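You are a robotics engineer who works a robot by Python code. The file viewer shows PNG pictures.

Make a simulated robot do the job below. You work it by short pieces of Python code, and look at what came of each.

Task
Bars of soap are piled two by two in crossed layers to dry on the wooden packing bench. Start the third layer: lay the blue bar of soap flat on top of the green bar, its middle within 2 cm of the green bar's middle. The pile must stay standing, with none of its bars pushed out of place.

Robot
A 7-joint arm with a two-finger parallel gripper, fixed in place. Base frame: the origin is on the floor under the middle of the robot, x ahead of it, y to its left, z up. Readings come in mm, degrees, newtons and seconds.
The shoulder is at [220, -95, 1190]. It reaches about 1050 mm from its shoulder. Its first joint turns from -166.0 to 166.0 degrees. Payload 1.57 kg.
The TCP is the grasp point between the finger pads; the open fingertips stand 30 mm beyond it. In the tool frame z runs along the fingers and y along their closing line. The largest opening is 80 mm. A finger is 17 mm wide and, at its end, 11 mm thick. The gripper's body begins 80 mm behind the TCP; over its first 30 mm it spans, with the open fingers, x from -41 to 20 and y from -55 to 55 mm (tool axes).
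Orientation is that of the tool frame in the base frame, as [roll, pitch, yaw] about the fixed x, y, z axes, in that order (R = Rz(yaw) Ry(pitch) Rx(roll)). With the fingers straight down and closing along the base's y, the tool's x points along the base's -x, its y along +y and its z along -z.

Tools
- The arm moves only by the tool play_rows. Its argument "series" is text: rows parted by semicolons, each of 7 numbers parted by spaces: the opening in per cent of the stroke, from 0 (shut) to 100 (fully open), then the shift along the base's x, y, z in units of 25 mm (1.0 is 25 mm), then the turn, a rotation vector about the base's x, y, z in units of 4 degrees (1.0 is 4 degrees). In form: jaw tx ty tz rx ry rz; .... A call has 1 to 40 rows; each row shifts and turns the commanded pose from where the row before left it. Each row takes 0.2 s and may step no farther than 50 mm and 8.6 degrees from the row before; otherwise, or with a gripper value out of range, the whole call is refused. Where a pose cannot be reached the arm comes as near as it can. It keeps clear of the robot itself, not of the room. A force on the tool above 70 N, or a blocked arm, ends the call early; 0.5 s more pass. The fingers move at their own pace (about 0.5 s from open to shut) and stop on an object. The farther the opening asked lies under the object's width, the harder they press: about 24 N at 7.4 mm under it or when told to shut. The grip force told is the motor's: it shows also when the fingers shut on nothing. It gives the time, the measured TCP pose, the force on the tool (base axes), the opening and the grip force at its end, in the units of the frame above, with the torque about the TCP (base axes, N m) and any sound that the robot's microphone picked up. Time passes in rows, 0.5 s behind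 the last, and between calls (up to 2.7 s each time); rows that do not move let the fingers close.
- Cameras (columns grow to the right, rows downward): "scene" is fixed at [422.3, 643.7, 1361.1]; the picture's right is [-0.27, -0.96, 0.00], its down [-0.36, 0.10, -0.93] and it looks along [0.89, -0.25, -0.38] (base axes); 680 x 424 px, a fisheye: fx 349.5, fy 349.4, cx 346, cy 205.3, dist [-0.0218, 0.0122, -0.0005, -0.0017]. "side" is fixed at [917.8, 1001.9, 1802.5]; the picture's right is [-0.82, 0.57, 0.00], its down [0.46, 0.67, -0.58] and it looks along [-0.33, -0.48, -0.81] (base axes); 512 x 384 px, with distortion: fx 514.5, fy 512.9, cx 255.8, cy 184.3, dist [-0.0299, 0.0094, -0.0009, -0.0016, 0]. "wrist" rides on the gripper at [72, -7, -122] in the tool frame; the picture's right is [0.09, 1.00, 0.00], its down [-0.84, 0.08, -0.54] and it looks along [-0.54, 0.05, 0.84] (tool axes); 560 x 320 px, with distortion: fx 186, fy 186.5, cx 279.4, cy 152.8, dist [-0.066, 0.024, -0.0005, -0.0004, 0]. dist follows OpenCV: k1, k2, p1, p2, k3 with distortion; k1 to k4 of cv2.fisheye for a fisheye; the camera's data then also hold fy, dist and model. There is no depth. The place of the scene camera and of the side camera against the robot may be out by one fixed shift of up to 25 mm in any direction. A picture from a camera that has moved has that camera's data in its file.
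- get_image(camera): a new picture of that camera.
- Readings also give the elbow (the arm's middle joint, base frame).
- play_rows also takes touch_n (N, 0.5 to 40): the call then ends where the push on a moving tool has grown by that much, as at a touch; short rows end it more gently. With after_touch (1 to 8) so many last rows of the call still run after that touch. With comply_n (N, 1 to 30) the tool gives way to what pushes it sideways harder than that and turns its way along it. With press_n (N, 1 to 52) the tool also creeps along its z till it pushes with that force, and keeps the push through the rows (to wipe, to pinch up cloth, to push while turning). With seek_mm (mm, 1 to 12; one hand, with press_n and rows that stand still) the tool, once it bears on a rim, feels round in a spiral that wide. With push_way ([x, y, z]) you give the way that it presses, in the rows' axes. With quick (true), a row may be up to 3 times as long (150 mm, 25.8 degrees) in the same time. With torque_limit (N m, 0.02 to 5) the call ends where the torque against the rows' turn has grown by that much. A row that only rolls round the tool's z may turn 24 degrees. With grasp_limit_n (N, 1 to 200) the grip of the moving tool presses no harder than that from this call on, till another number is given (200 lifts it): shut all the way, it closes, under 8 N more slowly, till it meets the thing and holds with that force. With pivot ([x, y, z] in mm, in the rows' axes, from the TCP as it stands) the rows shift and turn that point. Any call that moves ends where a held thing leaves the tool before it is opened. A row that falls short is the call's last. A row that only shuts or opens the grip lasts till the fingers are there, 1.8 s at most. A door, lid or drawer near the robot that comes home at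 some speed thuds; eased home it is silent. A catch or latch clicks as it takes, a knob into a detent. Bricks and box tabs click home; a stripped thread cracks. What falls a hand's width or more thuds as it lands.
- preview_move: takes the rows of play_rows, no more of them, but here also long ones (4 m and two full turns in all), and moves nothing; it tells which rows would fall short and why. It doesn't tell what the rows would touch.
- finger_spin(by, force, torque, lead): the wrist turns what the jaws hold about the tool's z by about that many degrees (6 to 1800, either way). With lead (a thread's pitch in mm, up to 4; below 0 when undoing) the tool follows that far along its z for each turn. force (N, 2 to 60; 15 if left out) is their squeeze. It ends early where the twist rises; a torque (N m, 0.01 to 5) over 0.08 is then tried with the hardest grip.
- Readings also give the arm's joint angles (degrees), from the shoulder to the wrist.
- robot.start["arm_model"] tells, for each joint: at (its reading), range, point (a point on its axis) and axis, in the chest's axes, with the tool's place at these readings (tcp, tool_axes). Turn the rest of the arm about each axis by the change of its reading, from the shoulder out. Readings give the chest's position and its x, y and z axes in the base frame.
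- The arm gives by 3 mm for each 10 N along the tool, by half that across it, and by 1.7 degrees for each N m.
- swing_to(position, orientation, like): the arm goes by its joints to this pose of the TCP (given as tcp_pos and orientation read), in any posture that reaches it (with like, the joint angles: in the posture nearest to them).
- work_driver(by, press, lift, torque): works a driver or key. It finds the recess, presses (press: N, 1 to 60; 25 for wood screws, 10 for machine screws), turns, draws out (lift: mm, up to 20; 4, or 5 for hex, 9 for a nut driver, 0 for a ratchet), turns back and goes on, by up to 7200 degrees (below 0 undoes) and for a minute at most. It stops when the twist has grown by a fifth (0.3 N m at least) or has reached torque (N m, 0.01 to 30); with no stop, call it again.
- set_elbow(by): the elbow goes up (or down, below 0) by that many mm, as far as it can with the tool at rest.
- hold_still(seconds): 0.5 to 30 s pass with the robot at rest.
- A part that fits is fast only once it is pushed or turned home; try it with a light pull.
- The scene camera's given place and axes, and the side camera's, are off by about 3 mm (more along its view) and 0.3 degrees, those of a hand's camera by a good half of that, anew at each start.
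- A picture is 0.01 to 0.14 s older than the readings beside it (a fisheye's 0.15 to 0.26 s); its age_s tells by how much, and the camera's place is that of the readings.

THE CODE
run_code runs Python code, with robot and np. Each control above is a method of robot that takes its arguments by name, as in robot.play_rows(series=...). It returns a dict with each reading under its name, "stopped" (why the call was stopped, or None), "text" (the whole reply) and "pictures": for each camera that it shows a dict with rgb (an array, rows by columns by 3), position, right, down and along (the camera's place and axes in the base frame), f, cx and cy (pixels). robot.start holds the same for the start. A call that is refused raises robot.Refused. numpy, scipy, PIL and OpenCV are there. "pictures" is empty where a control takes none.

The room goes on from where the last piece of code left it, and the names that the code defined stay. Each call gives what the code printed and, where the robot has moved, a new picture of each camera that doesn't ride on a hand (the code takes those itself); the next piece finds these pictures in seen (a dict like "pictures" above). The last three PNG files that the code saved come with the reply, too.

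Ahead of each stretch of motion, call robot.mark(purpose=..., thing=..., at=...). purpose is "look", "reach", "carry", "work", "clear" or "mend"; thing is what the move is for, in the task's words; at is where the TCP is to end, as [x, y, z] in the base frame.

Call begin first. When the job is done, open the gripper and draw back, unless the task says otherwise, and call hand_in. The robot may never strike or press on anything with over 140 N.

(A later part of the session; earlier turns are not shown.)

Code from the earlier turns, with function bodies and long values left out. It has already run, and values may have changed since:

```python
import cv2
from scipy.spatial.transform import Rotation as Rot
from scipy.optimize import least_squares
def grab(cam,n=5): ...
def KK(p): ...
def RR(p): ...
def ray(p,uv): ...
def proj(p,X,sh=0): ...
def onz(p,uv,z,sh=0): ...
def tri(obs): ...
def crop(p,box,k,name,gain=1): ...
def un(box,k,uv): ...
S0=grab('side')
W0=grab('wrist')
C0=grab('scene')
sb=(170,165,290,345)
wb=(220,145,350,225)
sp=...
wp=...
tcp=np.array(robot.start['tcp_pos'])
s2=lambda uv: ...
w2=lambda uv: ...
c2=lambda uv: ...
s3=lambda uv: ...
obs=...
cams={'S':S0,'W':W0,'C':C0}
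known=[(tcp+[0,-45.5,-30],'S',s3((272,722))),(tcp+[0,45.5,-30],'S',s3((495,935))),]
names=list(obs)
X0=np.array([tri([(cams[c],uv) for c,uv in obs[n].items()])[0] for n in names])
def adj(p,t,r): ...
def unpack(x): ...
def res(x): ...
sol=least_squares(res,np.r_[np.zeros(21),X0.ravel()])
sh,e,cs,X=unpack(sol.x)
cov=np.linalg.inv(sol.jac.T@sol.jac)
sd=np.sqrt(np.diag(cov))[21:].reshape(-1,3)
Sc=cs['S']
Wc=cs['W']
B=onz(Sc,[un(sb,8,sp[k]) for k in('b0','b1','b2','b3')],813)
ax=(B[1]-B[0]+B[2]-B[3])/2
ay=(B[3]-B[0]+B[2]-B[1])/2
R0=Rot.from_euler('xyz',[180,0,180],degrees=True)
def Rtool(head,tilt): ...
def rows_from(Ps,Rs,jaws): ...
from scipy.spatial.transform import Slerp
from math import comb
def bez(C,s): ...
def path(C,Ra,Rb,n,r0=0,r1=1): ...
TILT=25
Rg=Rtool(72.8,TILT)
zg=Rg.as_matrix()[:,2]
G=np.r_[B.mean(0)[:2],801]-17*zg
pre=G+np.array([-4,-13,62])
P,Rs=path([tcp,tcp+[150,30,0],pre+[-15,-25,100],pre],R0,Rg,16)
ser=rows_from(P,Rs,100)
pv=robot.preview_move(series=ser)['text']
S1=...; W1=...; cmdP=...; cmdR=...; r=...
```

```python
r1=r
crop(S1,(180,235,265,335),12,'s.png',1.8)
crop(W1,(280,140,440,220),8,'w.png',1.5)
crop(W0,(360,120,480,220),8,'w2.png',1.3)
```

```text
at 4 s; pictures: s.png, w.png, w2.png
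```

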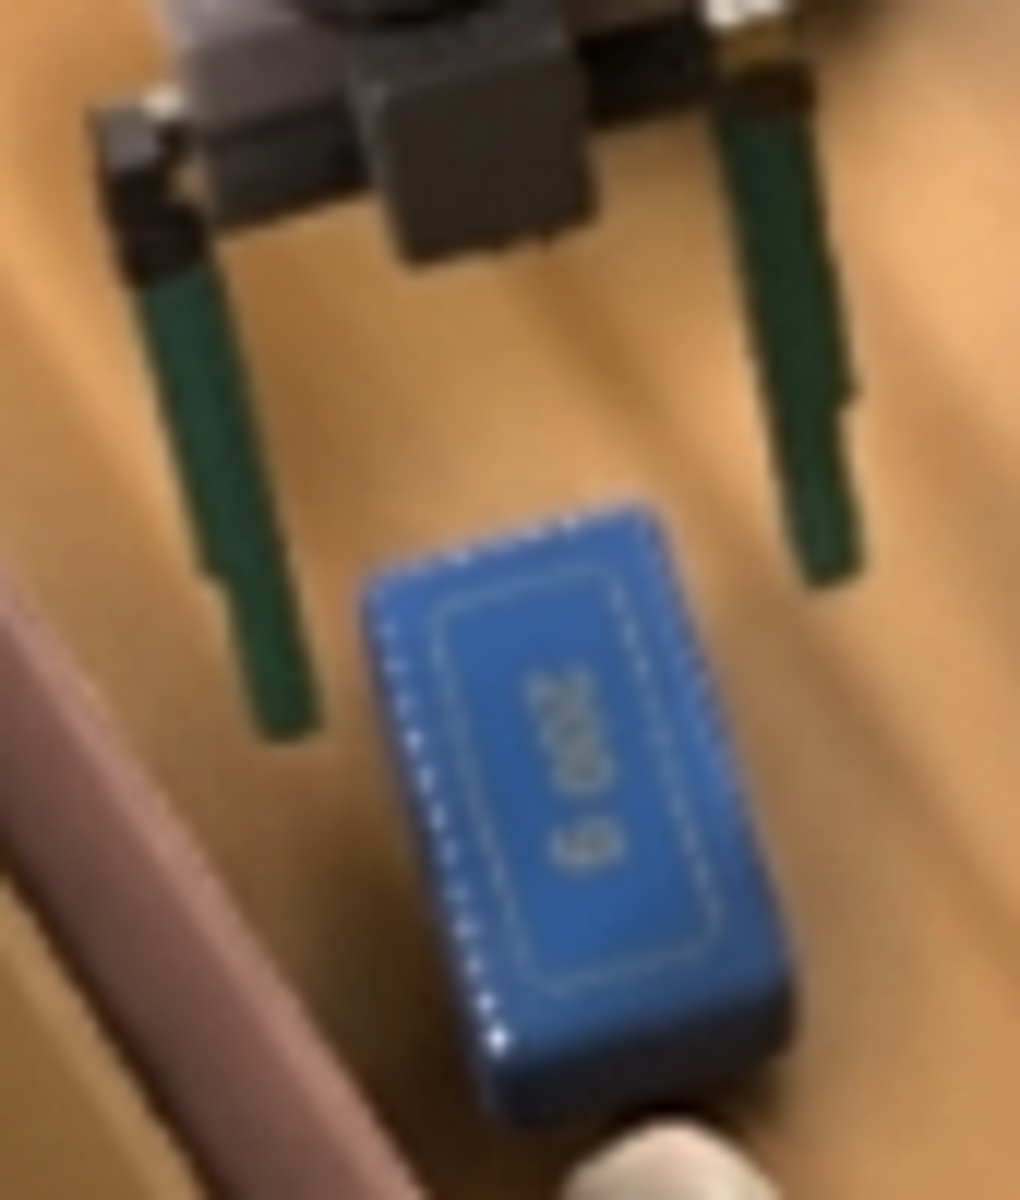

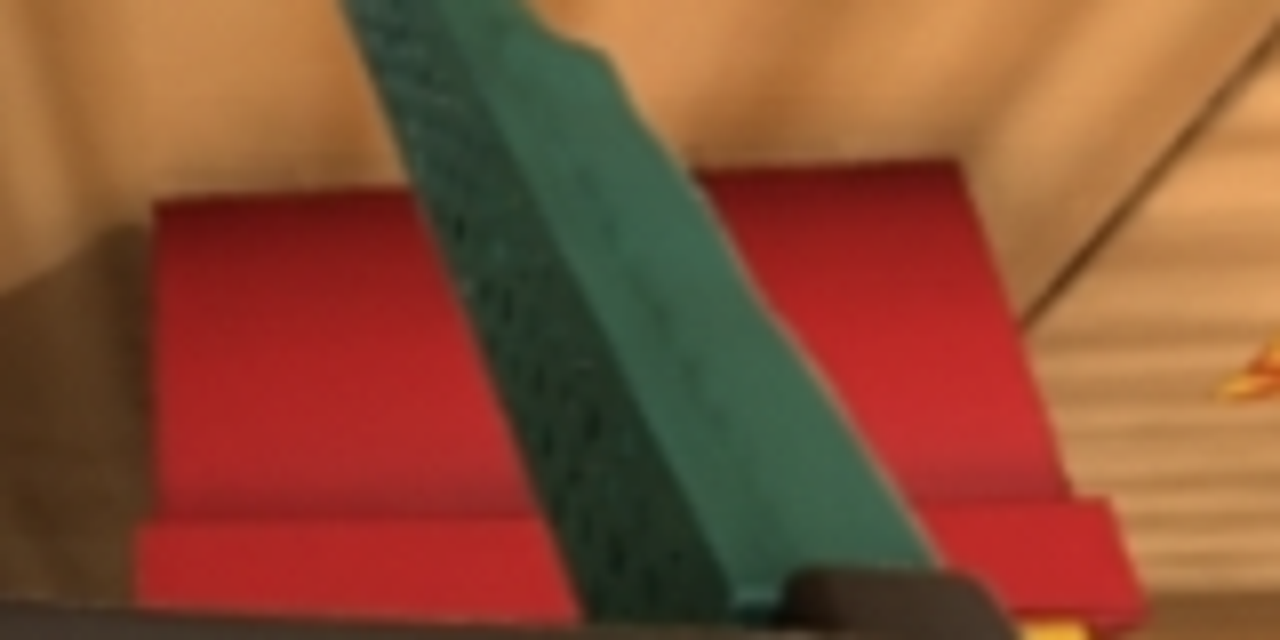

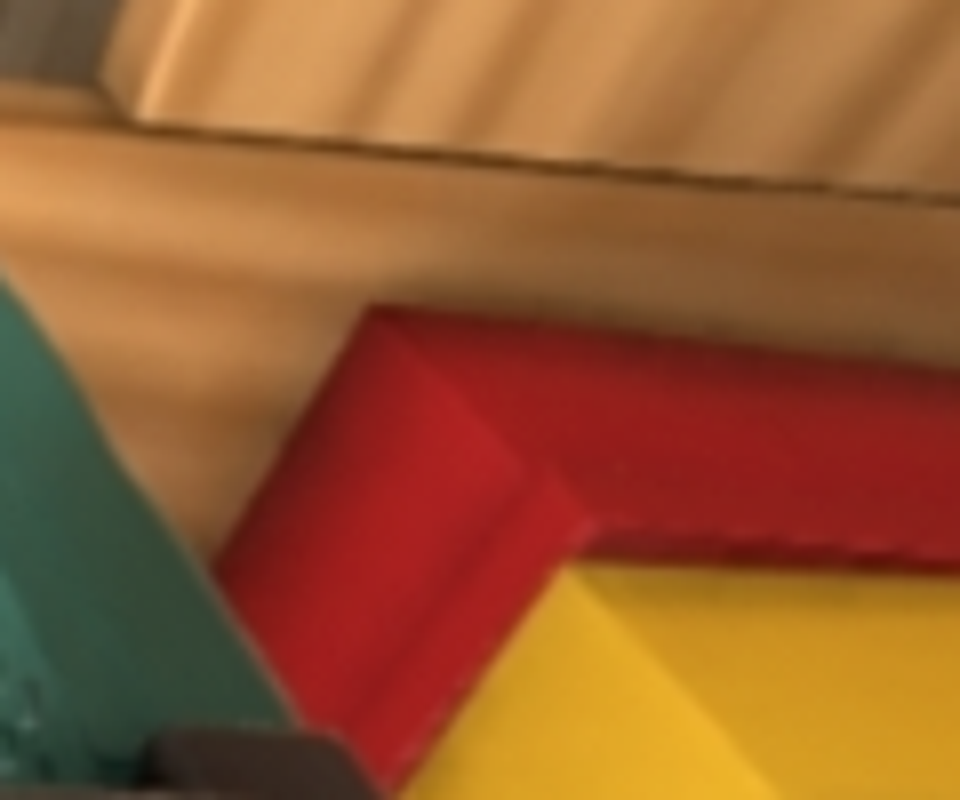

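```python
s4=lambda uv:un((180,235),12,uv); v1=lambda uv:un((200,50),8,uv); v2=lambda uv:un((280,140),8,uv); w3=lambda uv:un((360,120),8,uv)
obs.update({
'f0':{'S':s4((610,560)),'V':v1((797,247))},'f1':{'S':s4((727,950)),'V':v1((710,648))},
'f2':{'S':s4((535,1003)),'V':v1((495,632))},'f3':{'S':s4((427,610)),'V':v1((500,215))},
't0':{'S':s4((571,740)),'V':v1((645,425))},'tg':{'S':s4((588,848)),'V':v1((610,536))},
'red':{'W':w3((370,304)),'V':v2((958,157))},'red2':{'W':w3((590,520)),'V':v2((1152,617))}})
obs['b0']['V']=v1((895,155)); obs['b1']['V']=v1((768,676))
T1=np.array(r1['tcp_pos']);M1=Rot.from_euler('xyz',r1['orientation'],degrees=True).as_matrix()
known=known[:2]+[(T1+M1@[0,-44.5,30],'S',s4((292,738))),(T1+M1@[0,44.5,30],'S',s4((836,585)))]
cams['V']=W1
def adjw(p,e):
    A=RR(p).T; return adj(p,A@e[:3],A@e[3:])
def unpack(x):
    sh=x[:3]; e=x[3:27].reshape(4,6)
    cs={'S':adj(S0,sh+e[0,:3],e[0,3:]),'C':adj(C0,sh+e[1,:3],e[1,3:]),'W':adjw(W0,e[2]+e[3]),'V':adjw(W1,e[2])}
    return sh,e,cs,x[27:].reshape(-1,3)
def res(x):
    sh,e,cs,X=unpack(x); r=[sh/15,e[0]/[3,3,3,.3,.3,.3],e[1]/[3,3,3,.3,.3,.3],e[2]/[1.5,1.5,2,.2,.2,.2],e[3]/[.7,.7,.7,.1,.1,.1]]
    for n,P in zip(names,X):
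        for c,uv in obs[n].items(): r.append((proj(cs[c],P)[0]-uv)/((1.5 if c=='V' else .8) if n in wp else .4))
    for P,c,uv in known: r.append((proj(cs[c],P)[0]-uv)/.7)
    for grp in (('pA','pB','pC','cu1','red'),('f0','f1','f2','f3','t0','tg')):
        zs=X[[names.index(n) for n in grp],2]; r.append((zs-zs.mean())/.5)
    return np.concatenate(r)
names=list(obs); X0=np.array([tri([(cams[c],uv) for c,uv in obs[n].items()])[0] for n in names])
sol=least_squares(res,np.r_[np.zeros(27),X0.ravel()])
sh,e,cs,X=unpack(sol.x); print(sol.cost*2,len(sol.fun)-len(sol.x),sh); print(np.round(e,2).tolist())
cov=np.linalg.inv(sol.jac.T@sol.jac); sd=np.sqrt(np.diag(cov))[27:].reshape(-1,3)
D=dict(zip(names,X))
for n,P_,s_ in zip(names,X,sd): print(n,P_,s_)
F=np.array([D['f%d'%i] for i in range(4)]); bc=F.mean(0); ax=(F[1]-F[0]+F[2]-F[3])/2; ay=(F[3]-F[0]+F[2]-F[1])/2
print(bc,np.linalg.norm(ax),np.degrees(np.arctan2(ax[1],ax[0])),np.linalg.norm(ay),np.degrees(np.arctan2(ay[1],ay[0])))
from PIL import ImageDraw
def boxpts(c,head,L=92,Wd=53,H=34):
    R=Rot.from_euler('z',head,degrees=True).as_matrix()
    return np.array([c+R@[a*L/2,b*Wd/2,-h*H] for h in(0,1) for a,b in((-1,1),(1,1),(1,-1),(-1,-1))])
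def over(p,rgbp,box,k,name,boxes,gain=1.3):
    im=crop(rgbp,box,k,name,gain); d=ImageDraw.Draw(im)
    for Q in boxes:
        u=(proj(p,Q)-box[:2]+.5)*k-.5
        for i,j in[(0,1),(1,2),(2,3),(3,0),(4,5),(5,6),(6,7),(7,4),(0,4),(1,5),(2,6),(3,7)]: d.line([*u[i],*u[j]],fill=(255,0,0))
    im.save(name)
hb=np.degrees(np.arctan2(ax[1],ax[0]))
gc=np.mean([D['g%d'%i] for i in range(4)],0); print(gc)
over(cs['V'],W1,(230,30,330,150),8,'w.png',[boxpts(bc,hb)])
over(cs['S'],S0,sb,7,'s.png',[boxpts(bc,hb),boxpts(gc,90)])
over(cs['W'],W0,wb,9,'w2.png',[boxpts(bc,hb),boxpts(gc,90)],1)
```

```text
31.547598671142264 62 [ -0.5 -11.4  -9.5]
[[0.24, -1.94, -2.39, 0.07, -0.32, -0.15], [-0.26, 1.48, 2.01, -0.02, -0.23, -0.16], [-0.1, 0.69, -2.12, -0.08, 0.08, 0.15], [-0.29, 0.45, -0.01, -0.04, -0.0, 0.06]]
pA [529.7  21.3 781.7] [1.6 3.  2.1]
pB [706.   21.2 781.8] [1.7 3.  2.1]
pC [ 706.  -137.3  781.9] [2.  3.9 2.1]
cu1 [ 796.8 -202.3  781.7] [2.6 4.5 2.1]
cu2 [ 789.  -189.5  834.3] [4.2 7.4 3.9]
cu3 [ 548.6 -197.9  828.1] [2.1 5.7 3.6]
btn [542.9 125.5 800.4] [1.5 2.8 2.5]
d0 [531.1 149.9 799.1] [1.5 2.7 2.6]
d1 [531.  211.2 799.4] [1.4 2.3 2.5]
d2 [554.2 212.2 800.9] [1.4 2.3 2.5]
d3 [554.7 151.4 801.3] [1.5 2.6 2.5]
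stamp [846.4 -20.6 844. ] [4.5 5.6 3.8]
teal [ 750.9  811.4 1099. ] [1.4 1.6 3.6]
y0 [577.  410.  857.3] [1.7 1.8 2.8]
y1 [575.7 500.7 857.3] [1.6 1.6 2.7]
y2 [626.7 500.7 858.2] [1.6 1.6 2.6]
y3 [624.9 409.8 859.2] [1.7 1.9 2.7]
g0 [631.5 397.6 858.9] [1.7 1.9 2.7]
g1 [631.7 489.4 858.8] [1.7 1.7 2.7]
g2 [682.2 488.5 857.8] [1.7 1.7 2.7]
g3 [681.1 398.2 857.4] [1.7 1.8 2.7]
b0 [697.9 582.8 816.5] [1.2 1.3 2.3]
b1 [724.  667.5 817. ] [1.3 1.5 2.3]
f0 [710.1 590.  819. ] [0.8 0.9 1.6]
f1 [732.  658.  818.5] [0.8 1.  1.6]
f2 [762.8 648.2 818.7] [0.9 1.1 1.6]
f3 [741.1 579.9 819. ] [0.8 1.  1.6]
t0 [732.4 612.8 818.6] [0.8 1.  1.6]
tg [741.1 631.  818.9] [0.8 1.  1.6]
red [551.1 818.6 781.7] [1.3 1.5 2. ]
red2 [546.5 813.6 887.1] [1.2 1.2 1.6]
[736.5 619.  818.8] 71.58099250370965 72.27057721869483 32.40197298438789 -17.833043987199204
[656.6 443.4 858.2]
at 4 s; pictures: w.png, s.png, w2.png
```

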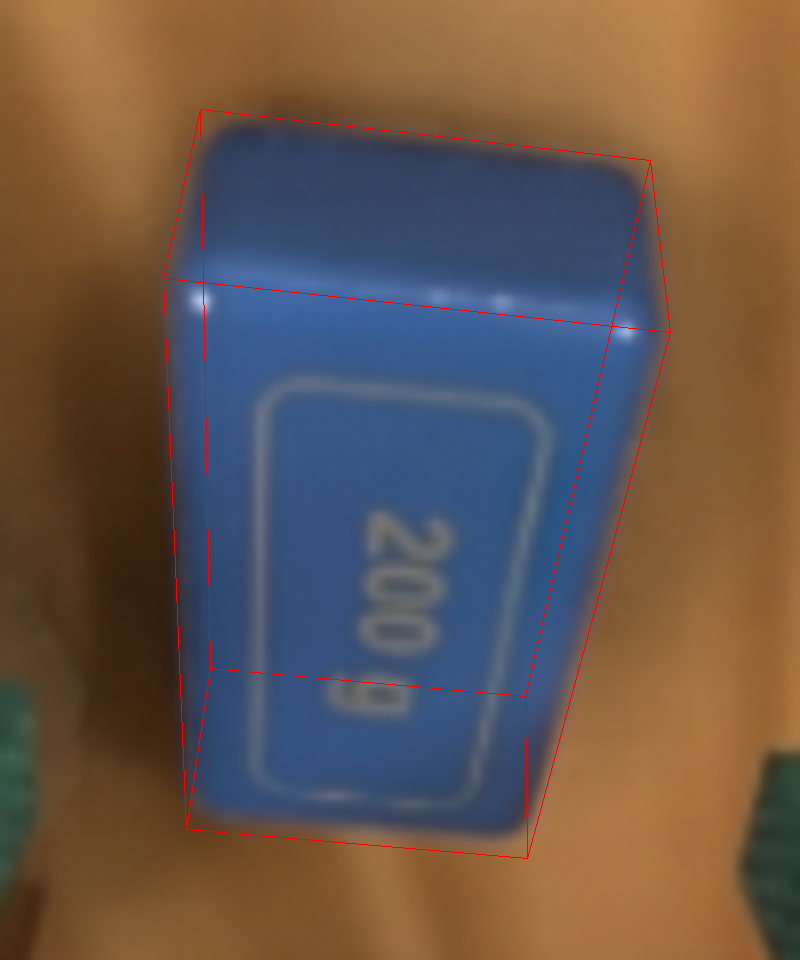

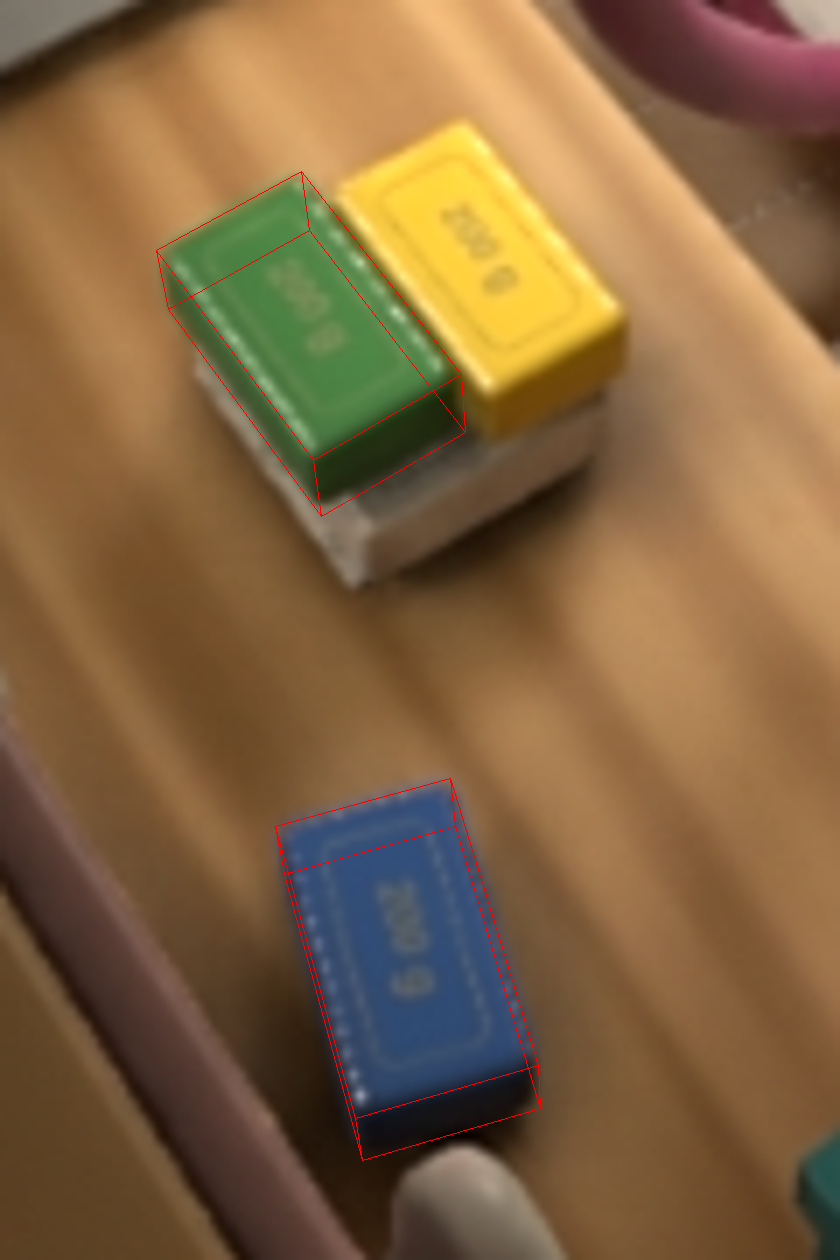

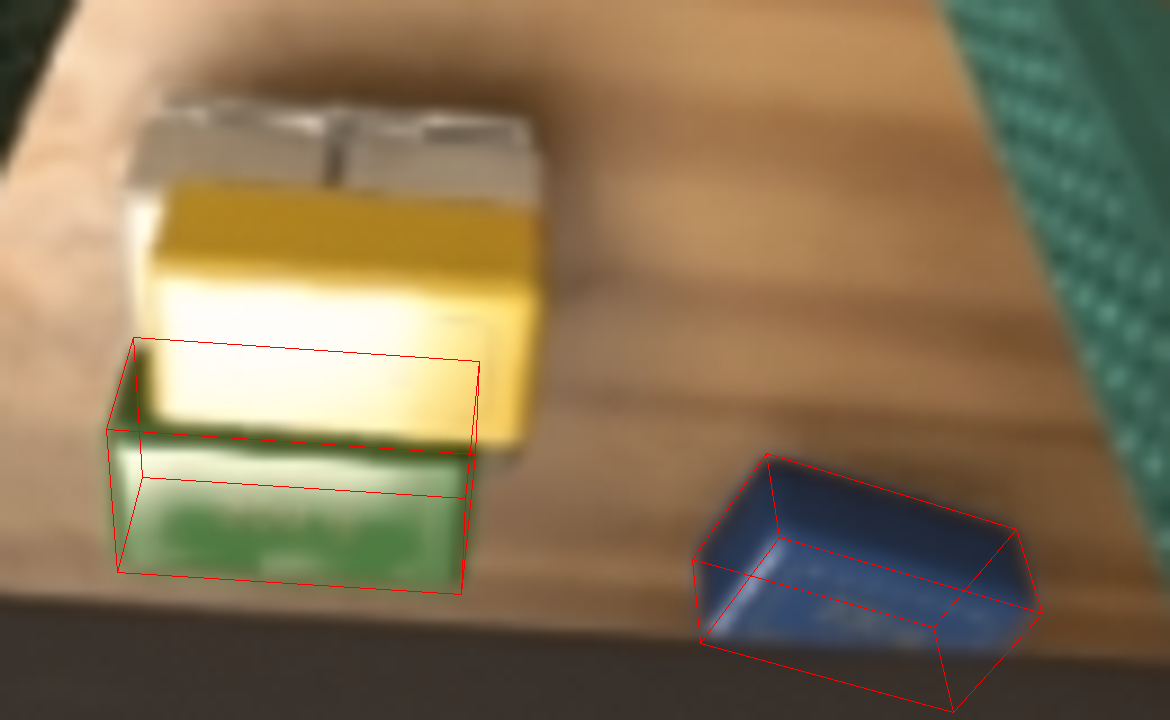

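```python
Rg=Rtool(72.3,TILT); zg=Rg.as_matrix()[:,2]
G=np.r_[bc[:2],806.5]-18*zg
Gc=G+(cmdP-T1)*.7
P,Rs=path([cmdP,Gc],cmdR,Rg,6)
ser=rows_from(P,Rs,100)+"; 0 0 0 0 0 0 0"
pv=robot.preview_move(series=ser)['text'];print(G,pv)
if 'every row' in pv:
    robot.mark(purpose='reach',thing='blue bar of soap',at=[float(v) for v in G])
    r2=robot.play_rows(series=ser); print(r2['text']); cmdP,cmdR=P[-1],Rs[-1]
    W2=grab('wrist'); S2=grab('side')
    over(adjw(W2,e[2]),W2,(180,60,380,230),6,'w.png',[boxpts(bc,hb)])
```

```text
[734.2 611.8 822.8] every row is in reach
time_s: 10.6
tcp_pos: [735.8, 615.3, 847.3]
orientation: [179.4, 26.3, -108.1]
ft_force: [-2.7, 1.0, 40.0]
ft_torque: [0.38, 0.36, -0.02]
finger_gap: 14.0
gripper_force: 23.5
joint angles: [-44.3, 82.6, 22.3, 40.6, -26.5, 40.3, -28.2]
elbow: [519.2, 220.2, 1209.8]
joints allow a turn about the tool's z of: [230.0, -150.0]
chest position: [221.2, -0.4, 1189.6]
chest axes: [[1.0, 0.0, 0.0001], [0.0, 1.0, 0.0005], [-0.0001, -0.0005, 1.0]]
at 17 s; pictures: scene, side, w.png
```

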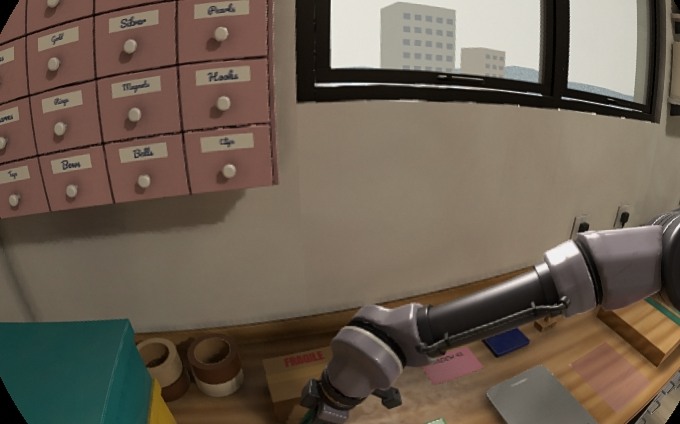

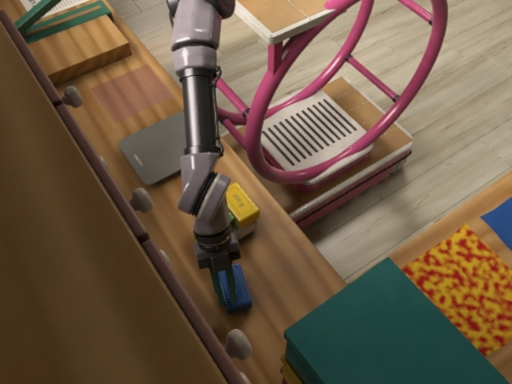

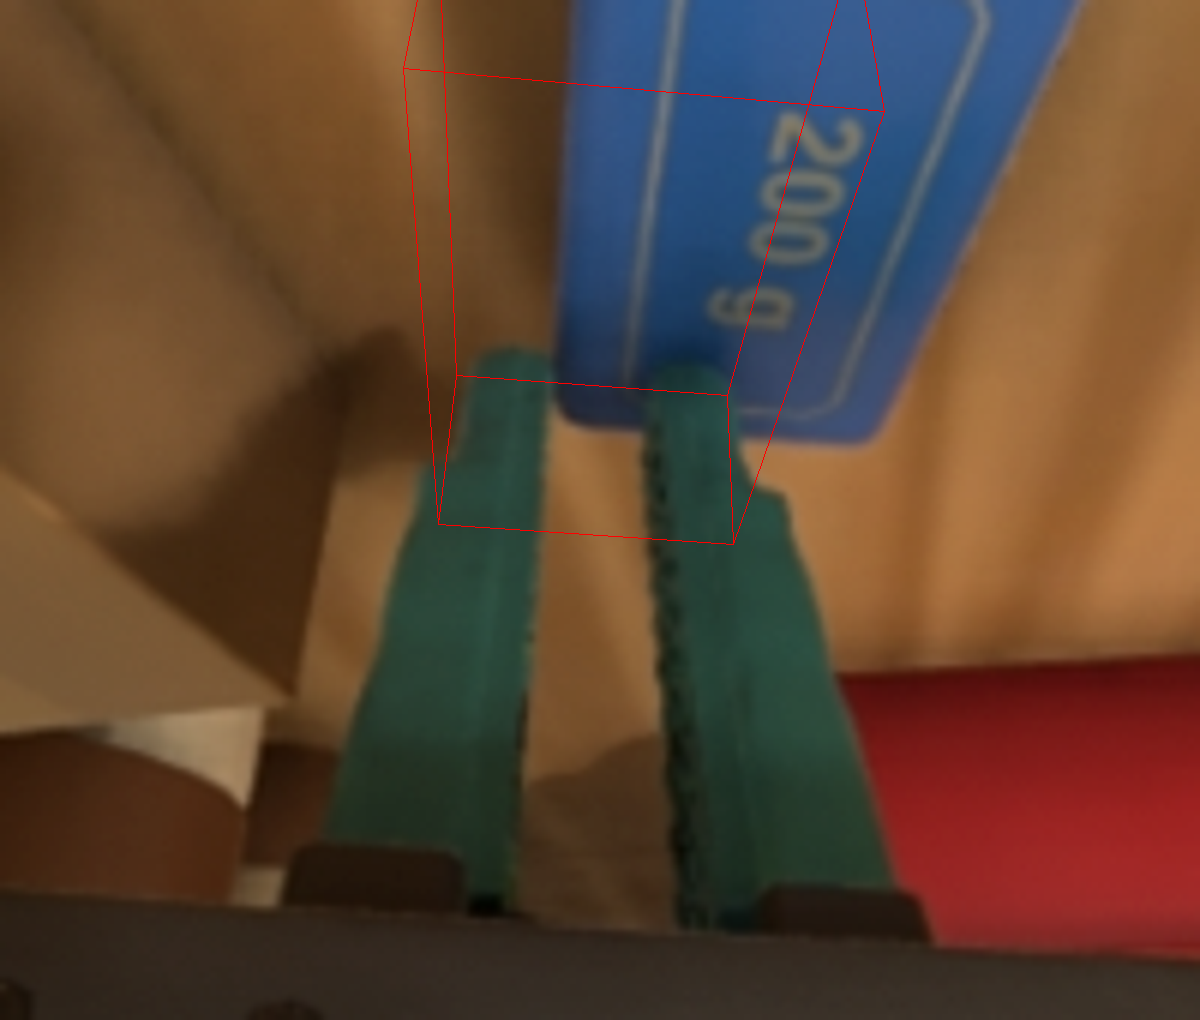

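```python
print(r2['stopped'])
crop(W2,(0,0,560,320),2,'w.png',1.2)
crop(W2,(250,20,400,150),8,'w2.png',1.2)
over(cs['S'],S2,sb,7,'s.png',[boxpts(bc,hb),boxpts(gc,90)],1.5)
```

```text
None
at 17 s; pictures: w.png, w2.png, s.png
```

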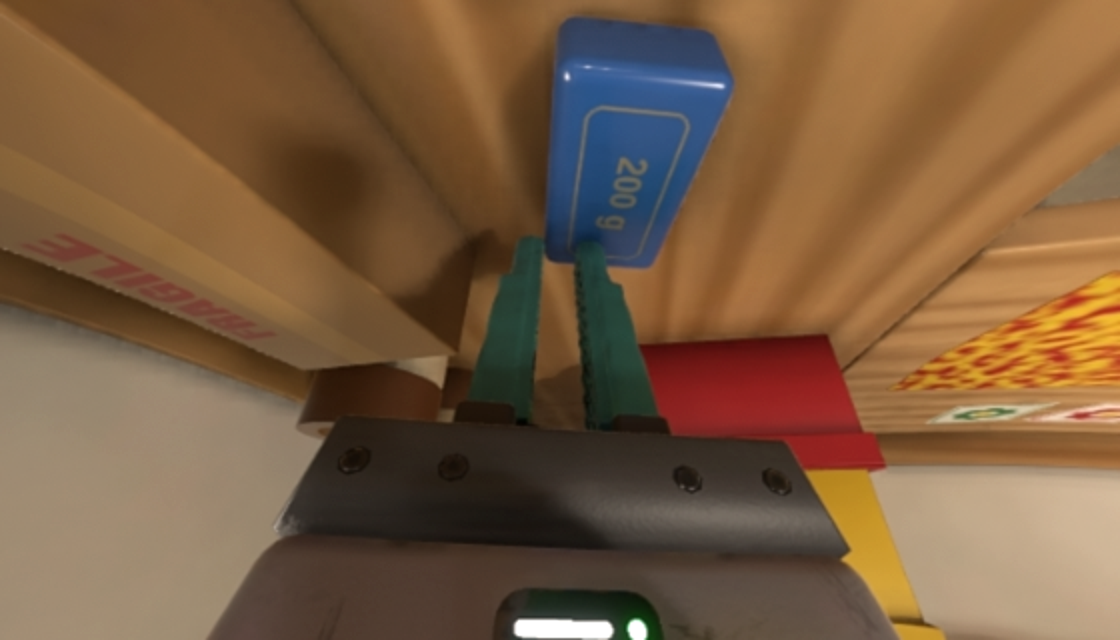

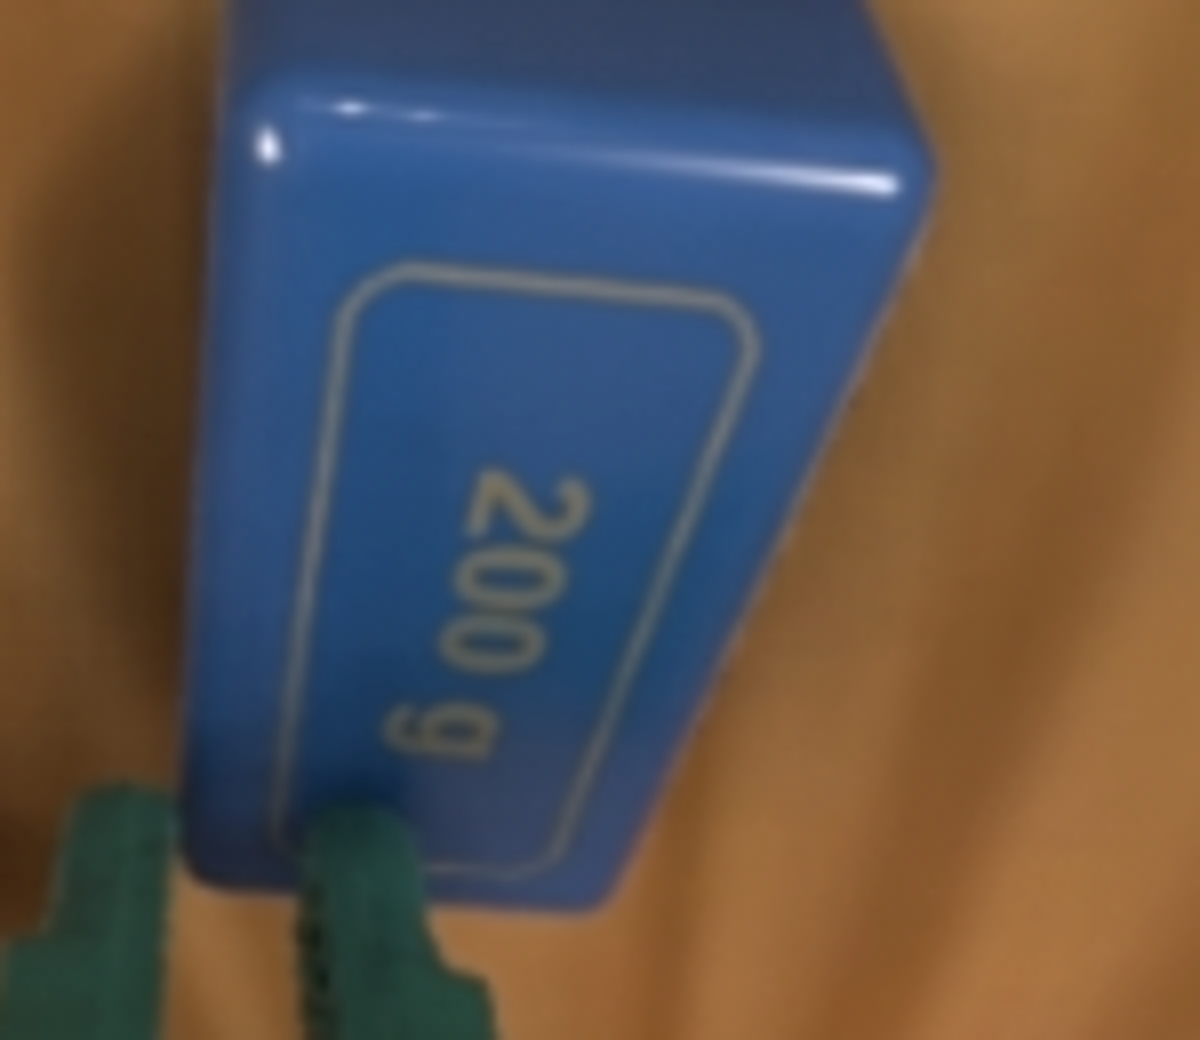

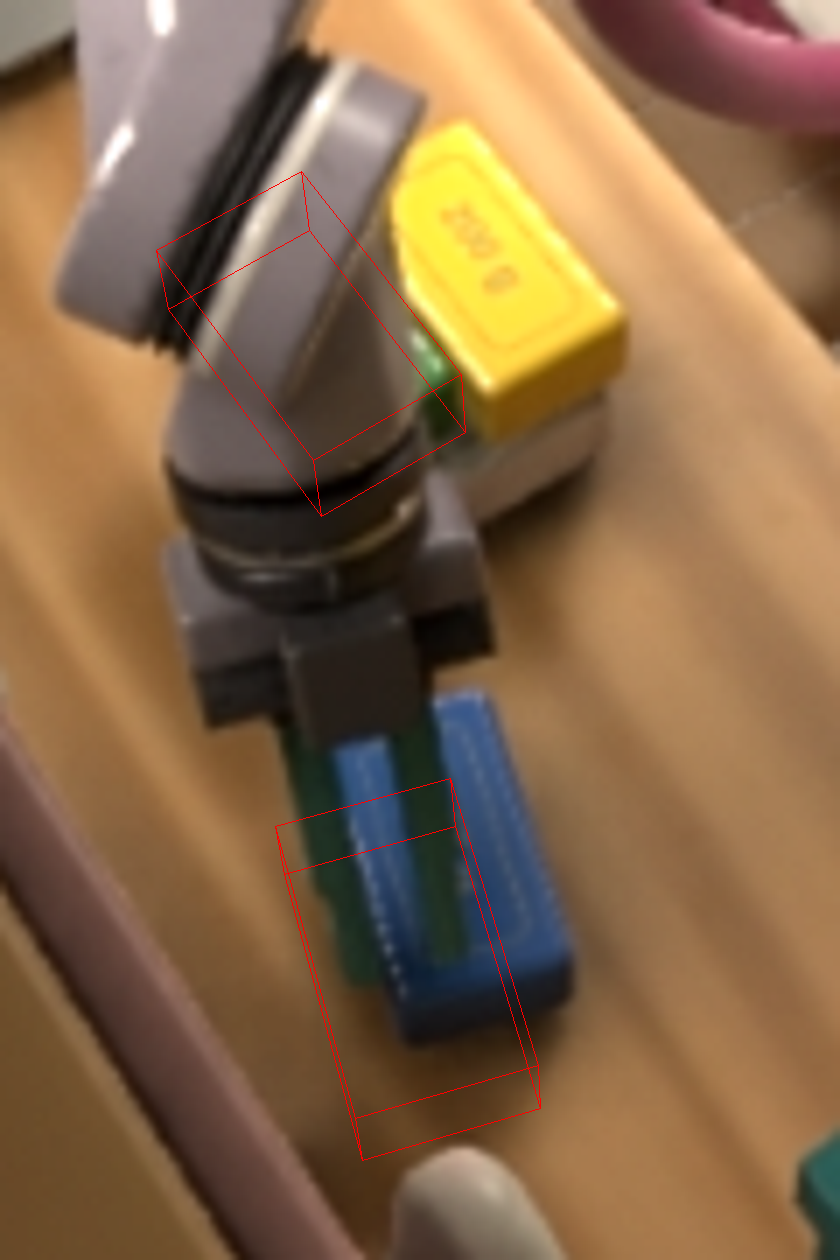

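```python
V2=adjw(W2,e[2]); v3=lambda uv:un((250,20),8,uv)
F2=onz(V2,[v3(q) for q in((772,303),(548,875),(274,857),(350,263))],818.8)
def fr(F):
    ax=(F[1]-F[0]+F[2]-F[3])/2; ay=(F[3]-F[0]+F[2]-F[1])/2
    return F.mean(0),np.degrees(np.arctan2(ax[1],ax[0])),np.degrees(np.arctan2(ay[1],ay[0]))+90,np.linalg.norm(ax),np.linalg.norm(ay)
print(fr(F2)); bc2,hb2=fr(F2)[:2]
T2=np.array(r2['tcp_pos']);M2=Rot.from_euler('xyz',r2['orientation'],degrees=True).as_matrix()
print('tip',T2+M2@[8.5,10,30],T2+M2@[5,10,30])
Rg=Rtool(hb2,TILT); zg=Rg.as_matrix()[:,2]; G=np.r_[bc2[:2],806.5]-18*zg
print(G,'cam at grasp',G+Rg.apply([72,-7,-122]),'cam now',W2['position'])
C2=seen['scene']; im=crop(C2,(350,360,460,424),10,'c.png',2); d=ImageDraw.Draw(im)
for dz in (0,-10,-20,-30,-40):
    u=(proj(cs['C'],W2['position']+[0,0,dz])[0]-[350,360]+.5)*10; d.ellipse([*(u-4),*(u+4)],outline=(255,0,0))
im.save('c.png')
```

```text
(array([711. , 599.1, 818.8]), np.float64(73.19439941246111), np.float64(73.05218024141551), np.float64(69.5111294031292), np.float64(31.592962643093486))
tip [727.7 623.9 816.7] [728.7 626.8 818.3]
[708.8 591.8 822.8] cam at grasp [681.8 478.  903. ] cam now [707.6 500.8 923. ]
at 17 s; pictures: c.png
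```

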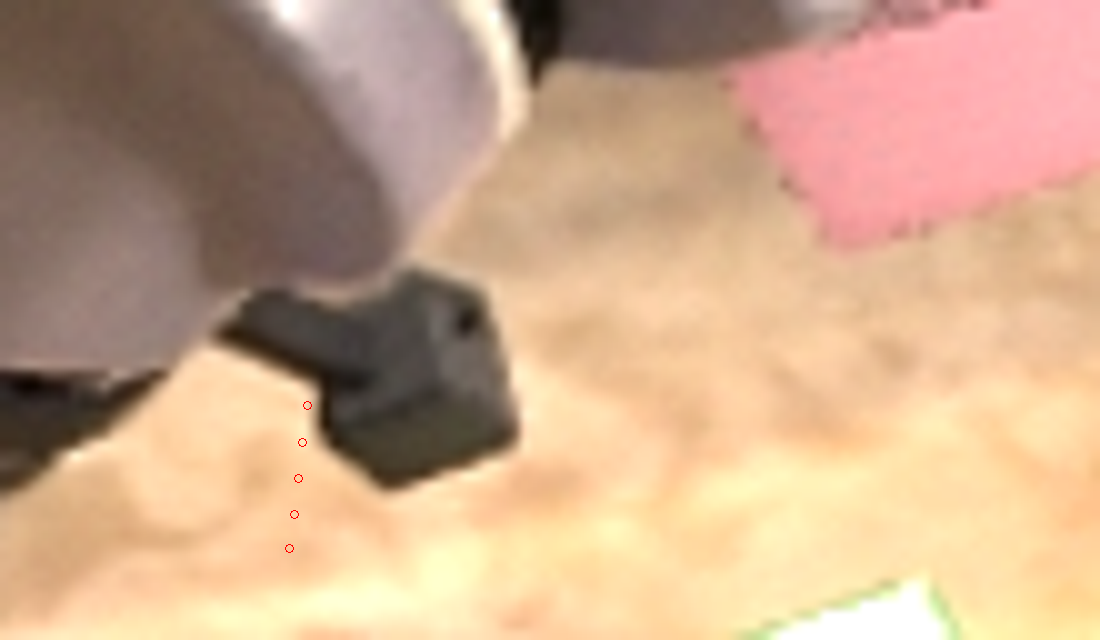

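```python
TILT=21
Rg=Rtool(hb2,TILT); zg=Rg.as_matrix()[:,2]; G=np.r_[bc2[:2],806.5]-18*zg
pre=G+[0,0,48]
dz=np.array([0,8,21,34,43,47,48.5,49]); f=np.array([0,0,0,.03,.25,.6,.88,1])
P=[np.r_[cmdP[:2]+(pre[:2]+[1,.2]-cmdP[:2])*a,cmdP[2]+b] for a,b in zip(f,dz)]
sl=Slerp([0,1],Rot.concatenate([cmdR,Rg])); Rs=[sl(a) for a in f]
ser=rows_from(P,Rs,[18,18,18,18,100,100,100,100])
pv=robot.preview_move(series=ser)['text'];print(P[-1],pv)
if 'every row' in pv:
    robot.mark(purpose='mend',thing='blue bar of soap',at=[float(v) for v in pre])
    r3=robot.play_rows(series=ser); print(r3['text']); cmdP,cmdR=P[-1],Rs[-1]
    W3=grab('wrist',2); S3=grab('side',2)
    over(adjw(W3,e[2]),W3,(200,30,360,170),8,'w.png',[boxpts(bc2,hb2)])
    over(cs['S'],S3,sb,7,'s.png',[boxpts(bc2,hb2),boxpts(gc,90)],1.5)
```

```text
[710.2 593.2 871.7] every row is in reach
time_s: 21.1
tcp_pos: [708.7, 592.3, 872.5]
orientation: [180.0, 20.8, -106.9]
ft_force: [-0.2, -0.5, -0.7]
ft_torque: [0.01, -0.03, 0.0]
finger_gap: 80.1
gripper_force: 0.2
joint angles: [-44.8, 74.8, 19.3, 51.9, -27.4, 41.6, -24.9]
elbow: [515.9, 215.9, 1266.1]
joints allow a turn about the tool's z of: [240.0, -160.0]
chest position: [221.1, 1.9, 1187.9]
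chest axes: [[1.0, 0.0, -0.001], [0.0, 1.0, -0.0008], [0.001, 0.0008, 1.0]]
at 21 s; pictures: scene, side, w.png, s.png
```

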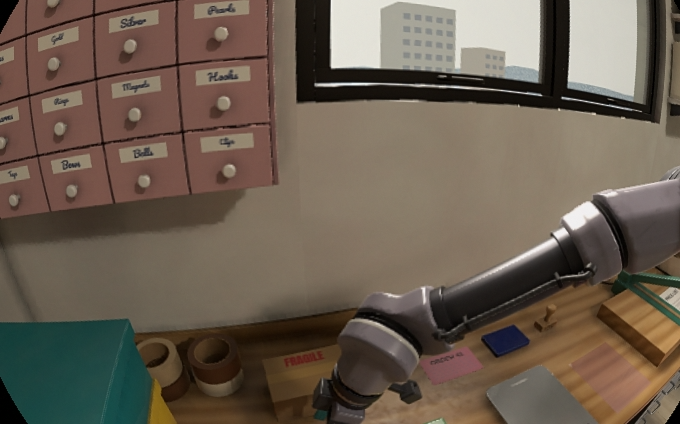

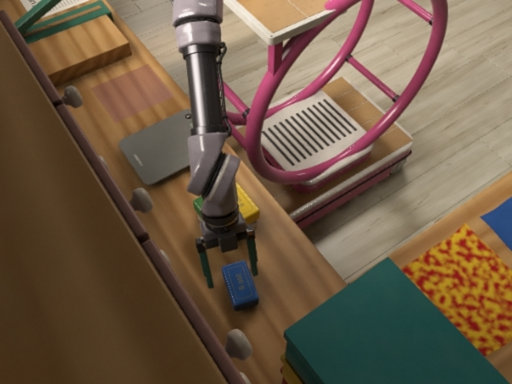

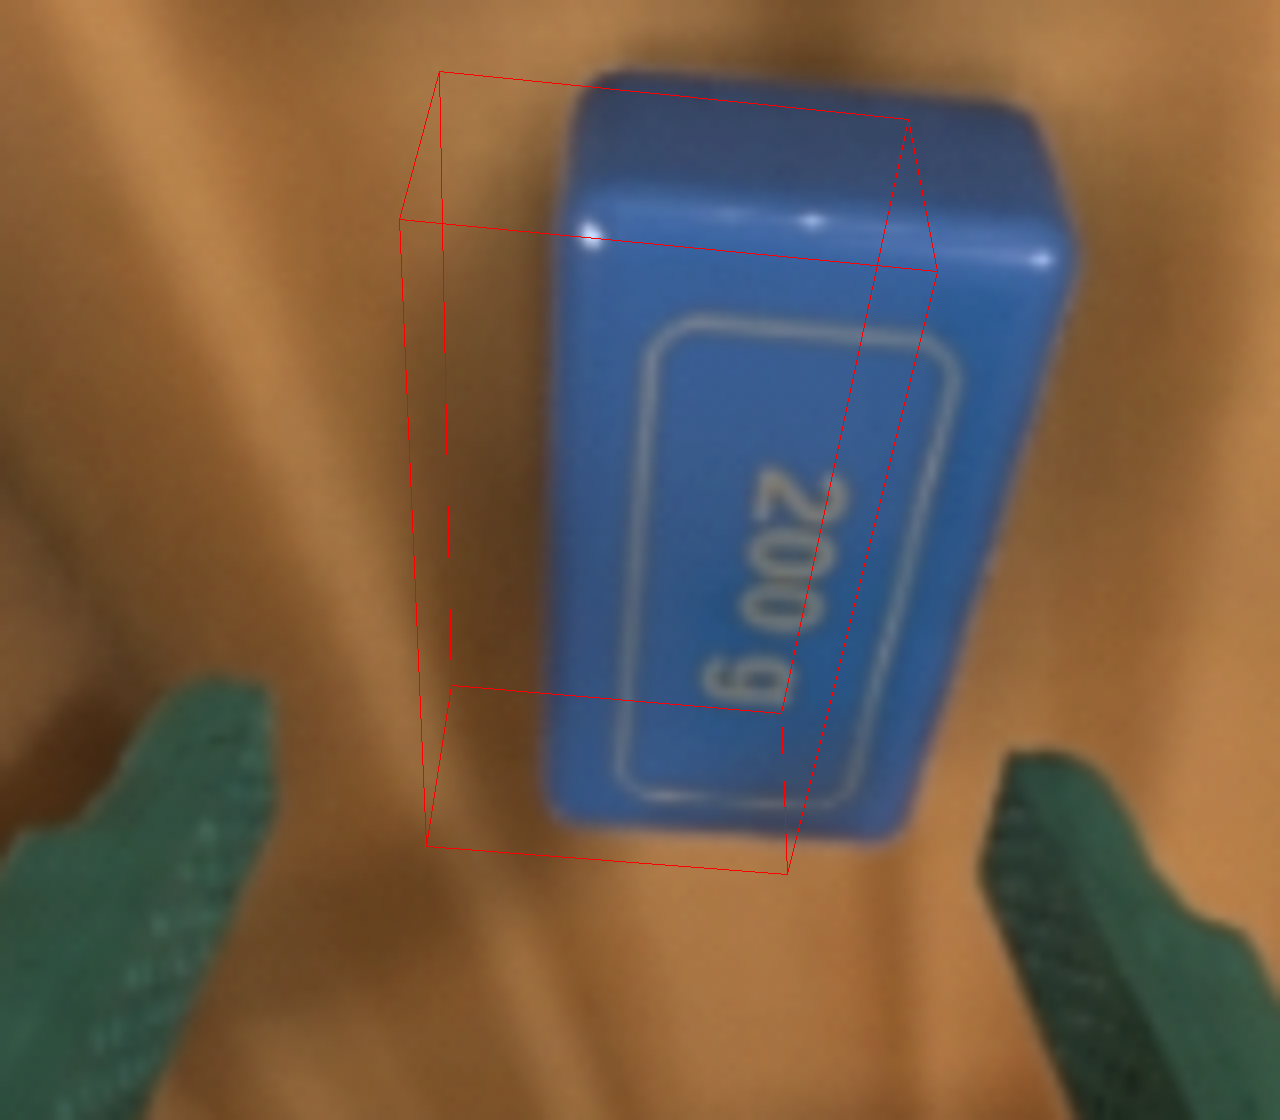

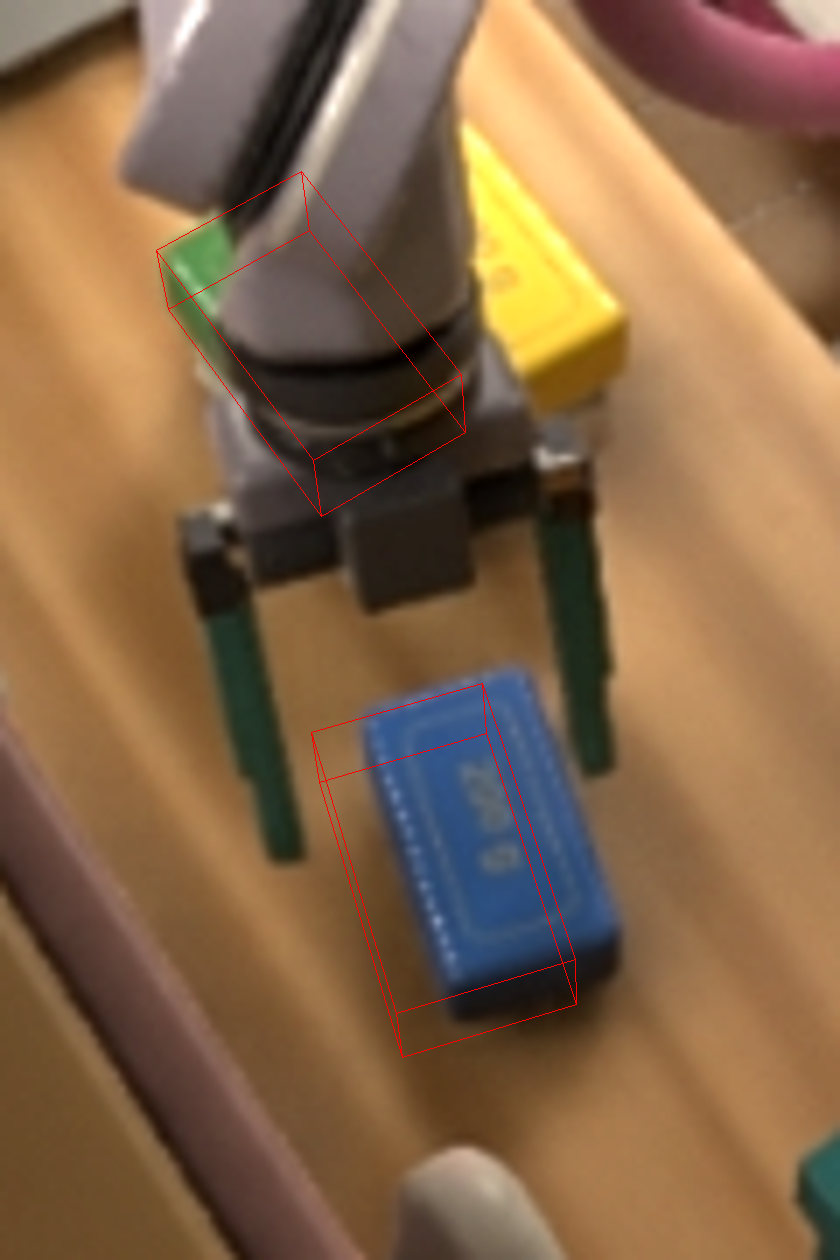

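```python
V3=adjw(W3,e[2]); v4=lambda uv:un((200,30),8,uv)
F3=onz(V3,[v4(q) for q in((966,343),(848,808),(617,793),(655,318))],818.8); print(fr(F3))
bc3,hb3=fr(F3)[:2]
def bluemask(p):
    h=cv2.cvtColor(p['rgb'],cv2.COLOR_RGB2HSV); m=((h[...,0]>98)&(h[...,0]<125)&(h[...,1]>80)&(h[...,2]>40)).astype(np.uint8)
    n,l,st,c=cv2.connectedComponentsWithStats(m); i=1+np.argmax(st[1:,4]); return c[i],st[i,4]
W3b=grab('wrist',3); S3b=grab('side',3); print(bluemask(W3),bluemask(W3b))
over(adjw(W3b,e[2]),W3b,(200,30,360,170),8,'w.png',[boxpts(bc3,hb3)])
over(cs['S'],S3b,sb,7,'s.png',[boxpts(bc3,hb3),boxpts(gc,90)],1.5)
Rg=Rtool(hb3,TILT); zg=Rg.as_matrix()[:,2]; G=np.r_[bc3[:2],806]-18*zg
print(G,'cam',G+Rg.apply([72,-7,-122]),'body',G+Rg.apply([20,55,-80]),G+Rg.apply([20,-55,-80]))
```

```text
(array([694.9, 600.3, 818.8]), np.float64(74.17925064777234), np.float64(74.45729723544916), np.float64(69.93303750709994), np.float64(32.164235009137094))
(array([297.3,  83.6]), np.int32(4623)) (array([297.3,  83.6]), np.int32(4631))
[693.1 594.1 822.8] cam [669.6 485.4 910.9] body [627.3 563.5 890.3] [733.1 533.5 890.3]
at 21 s; pictures: w.png, s.png
```

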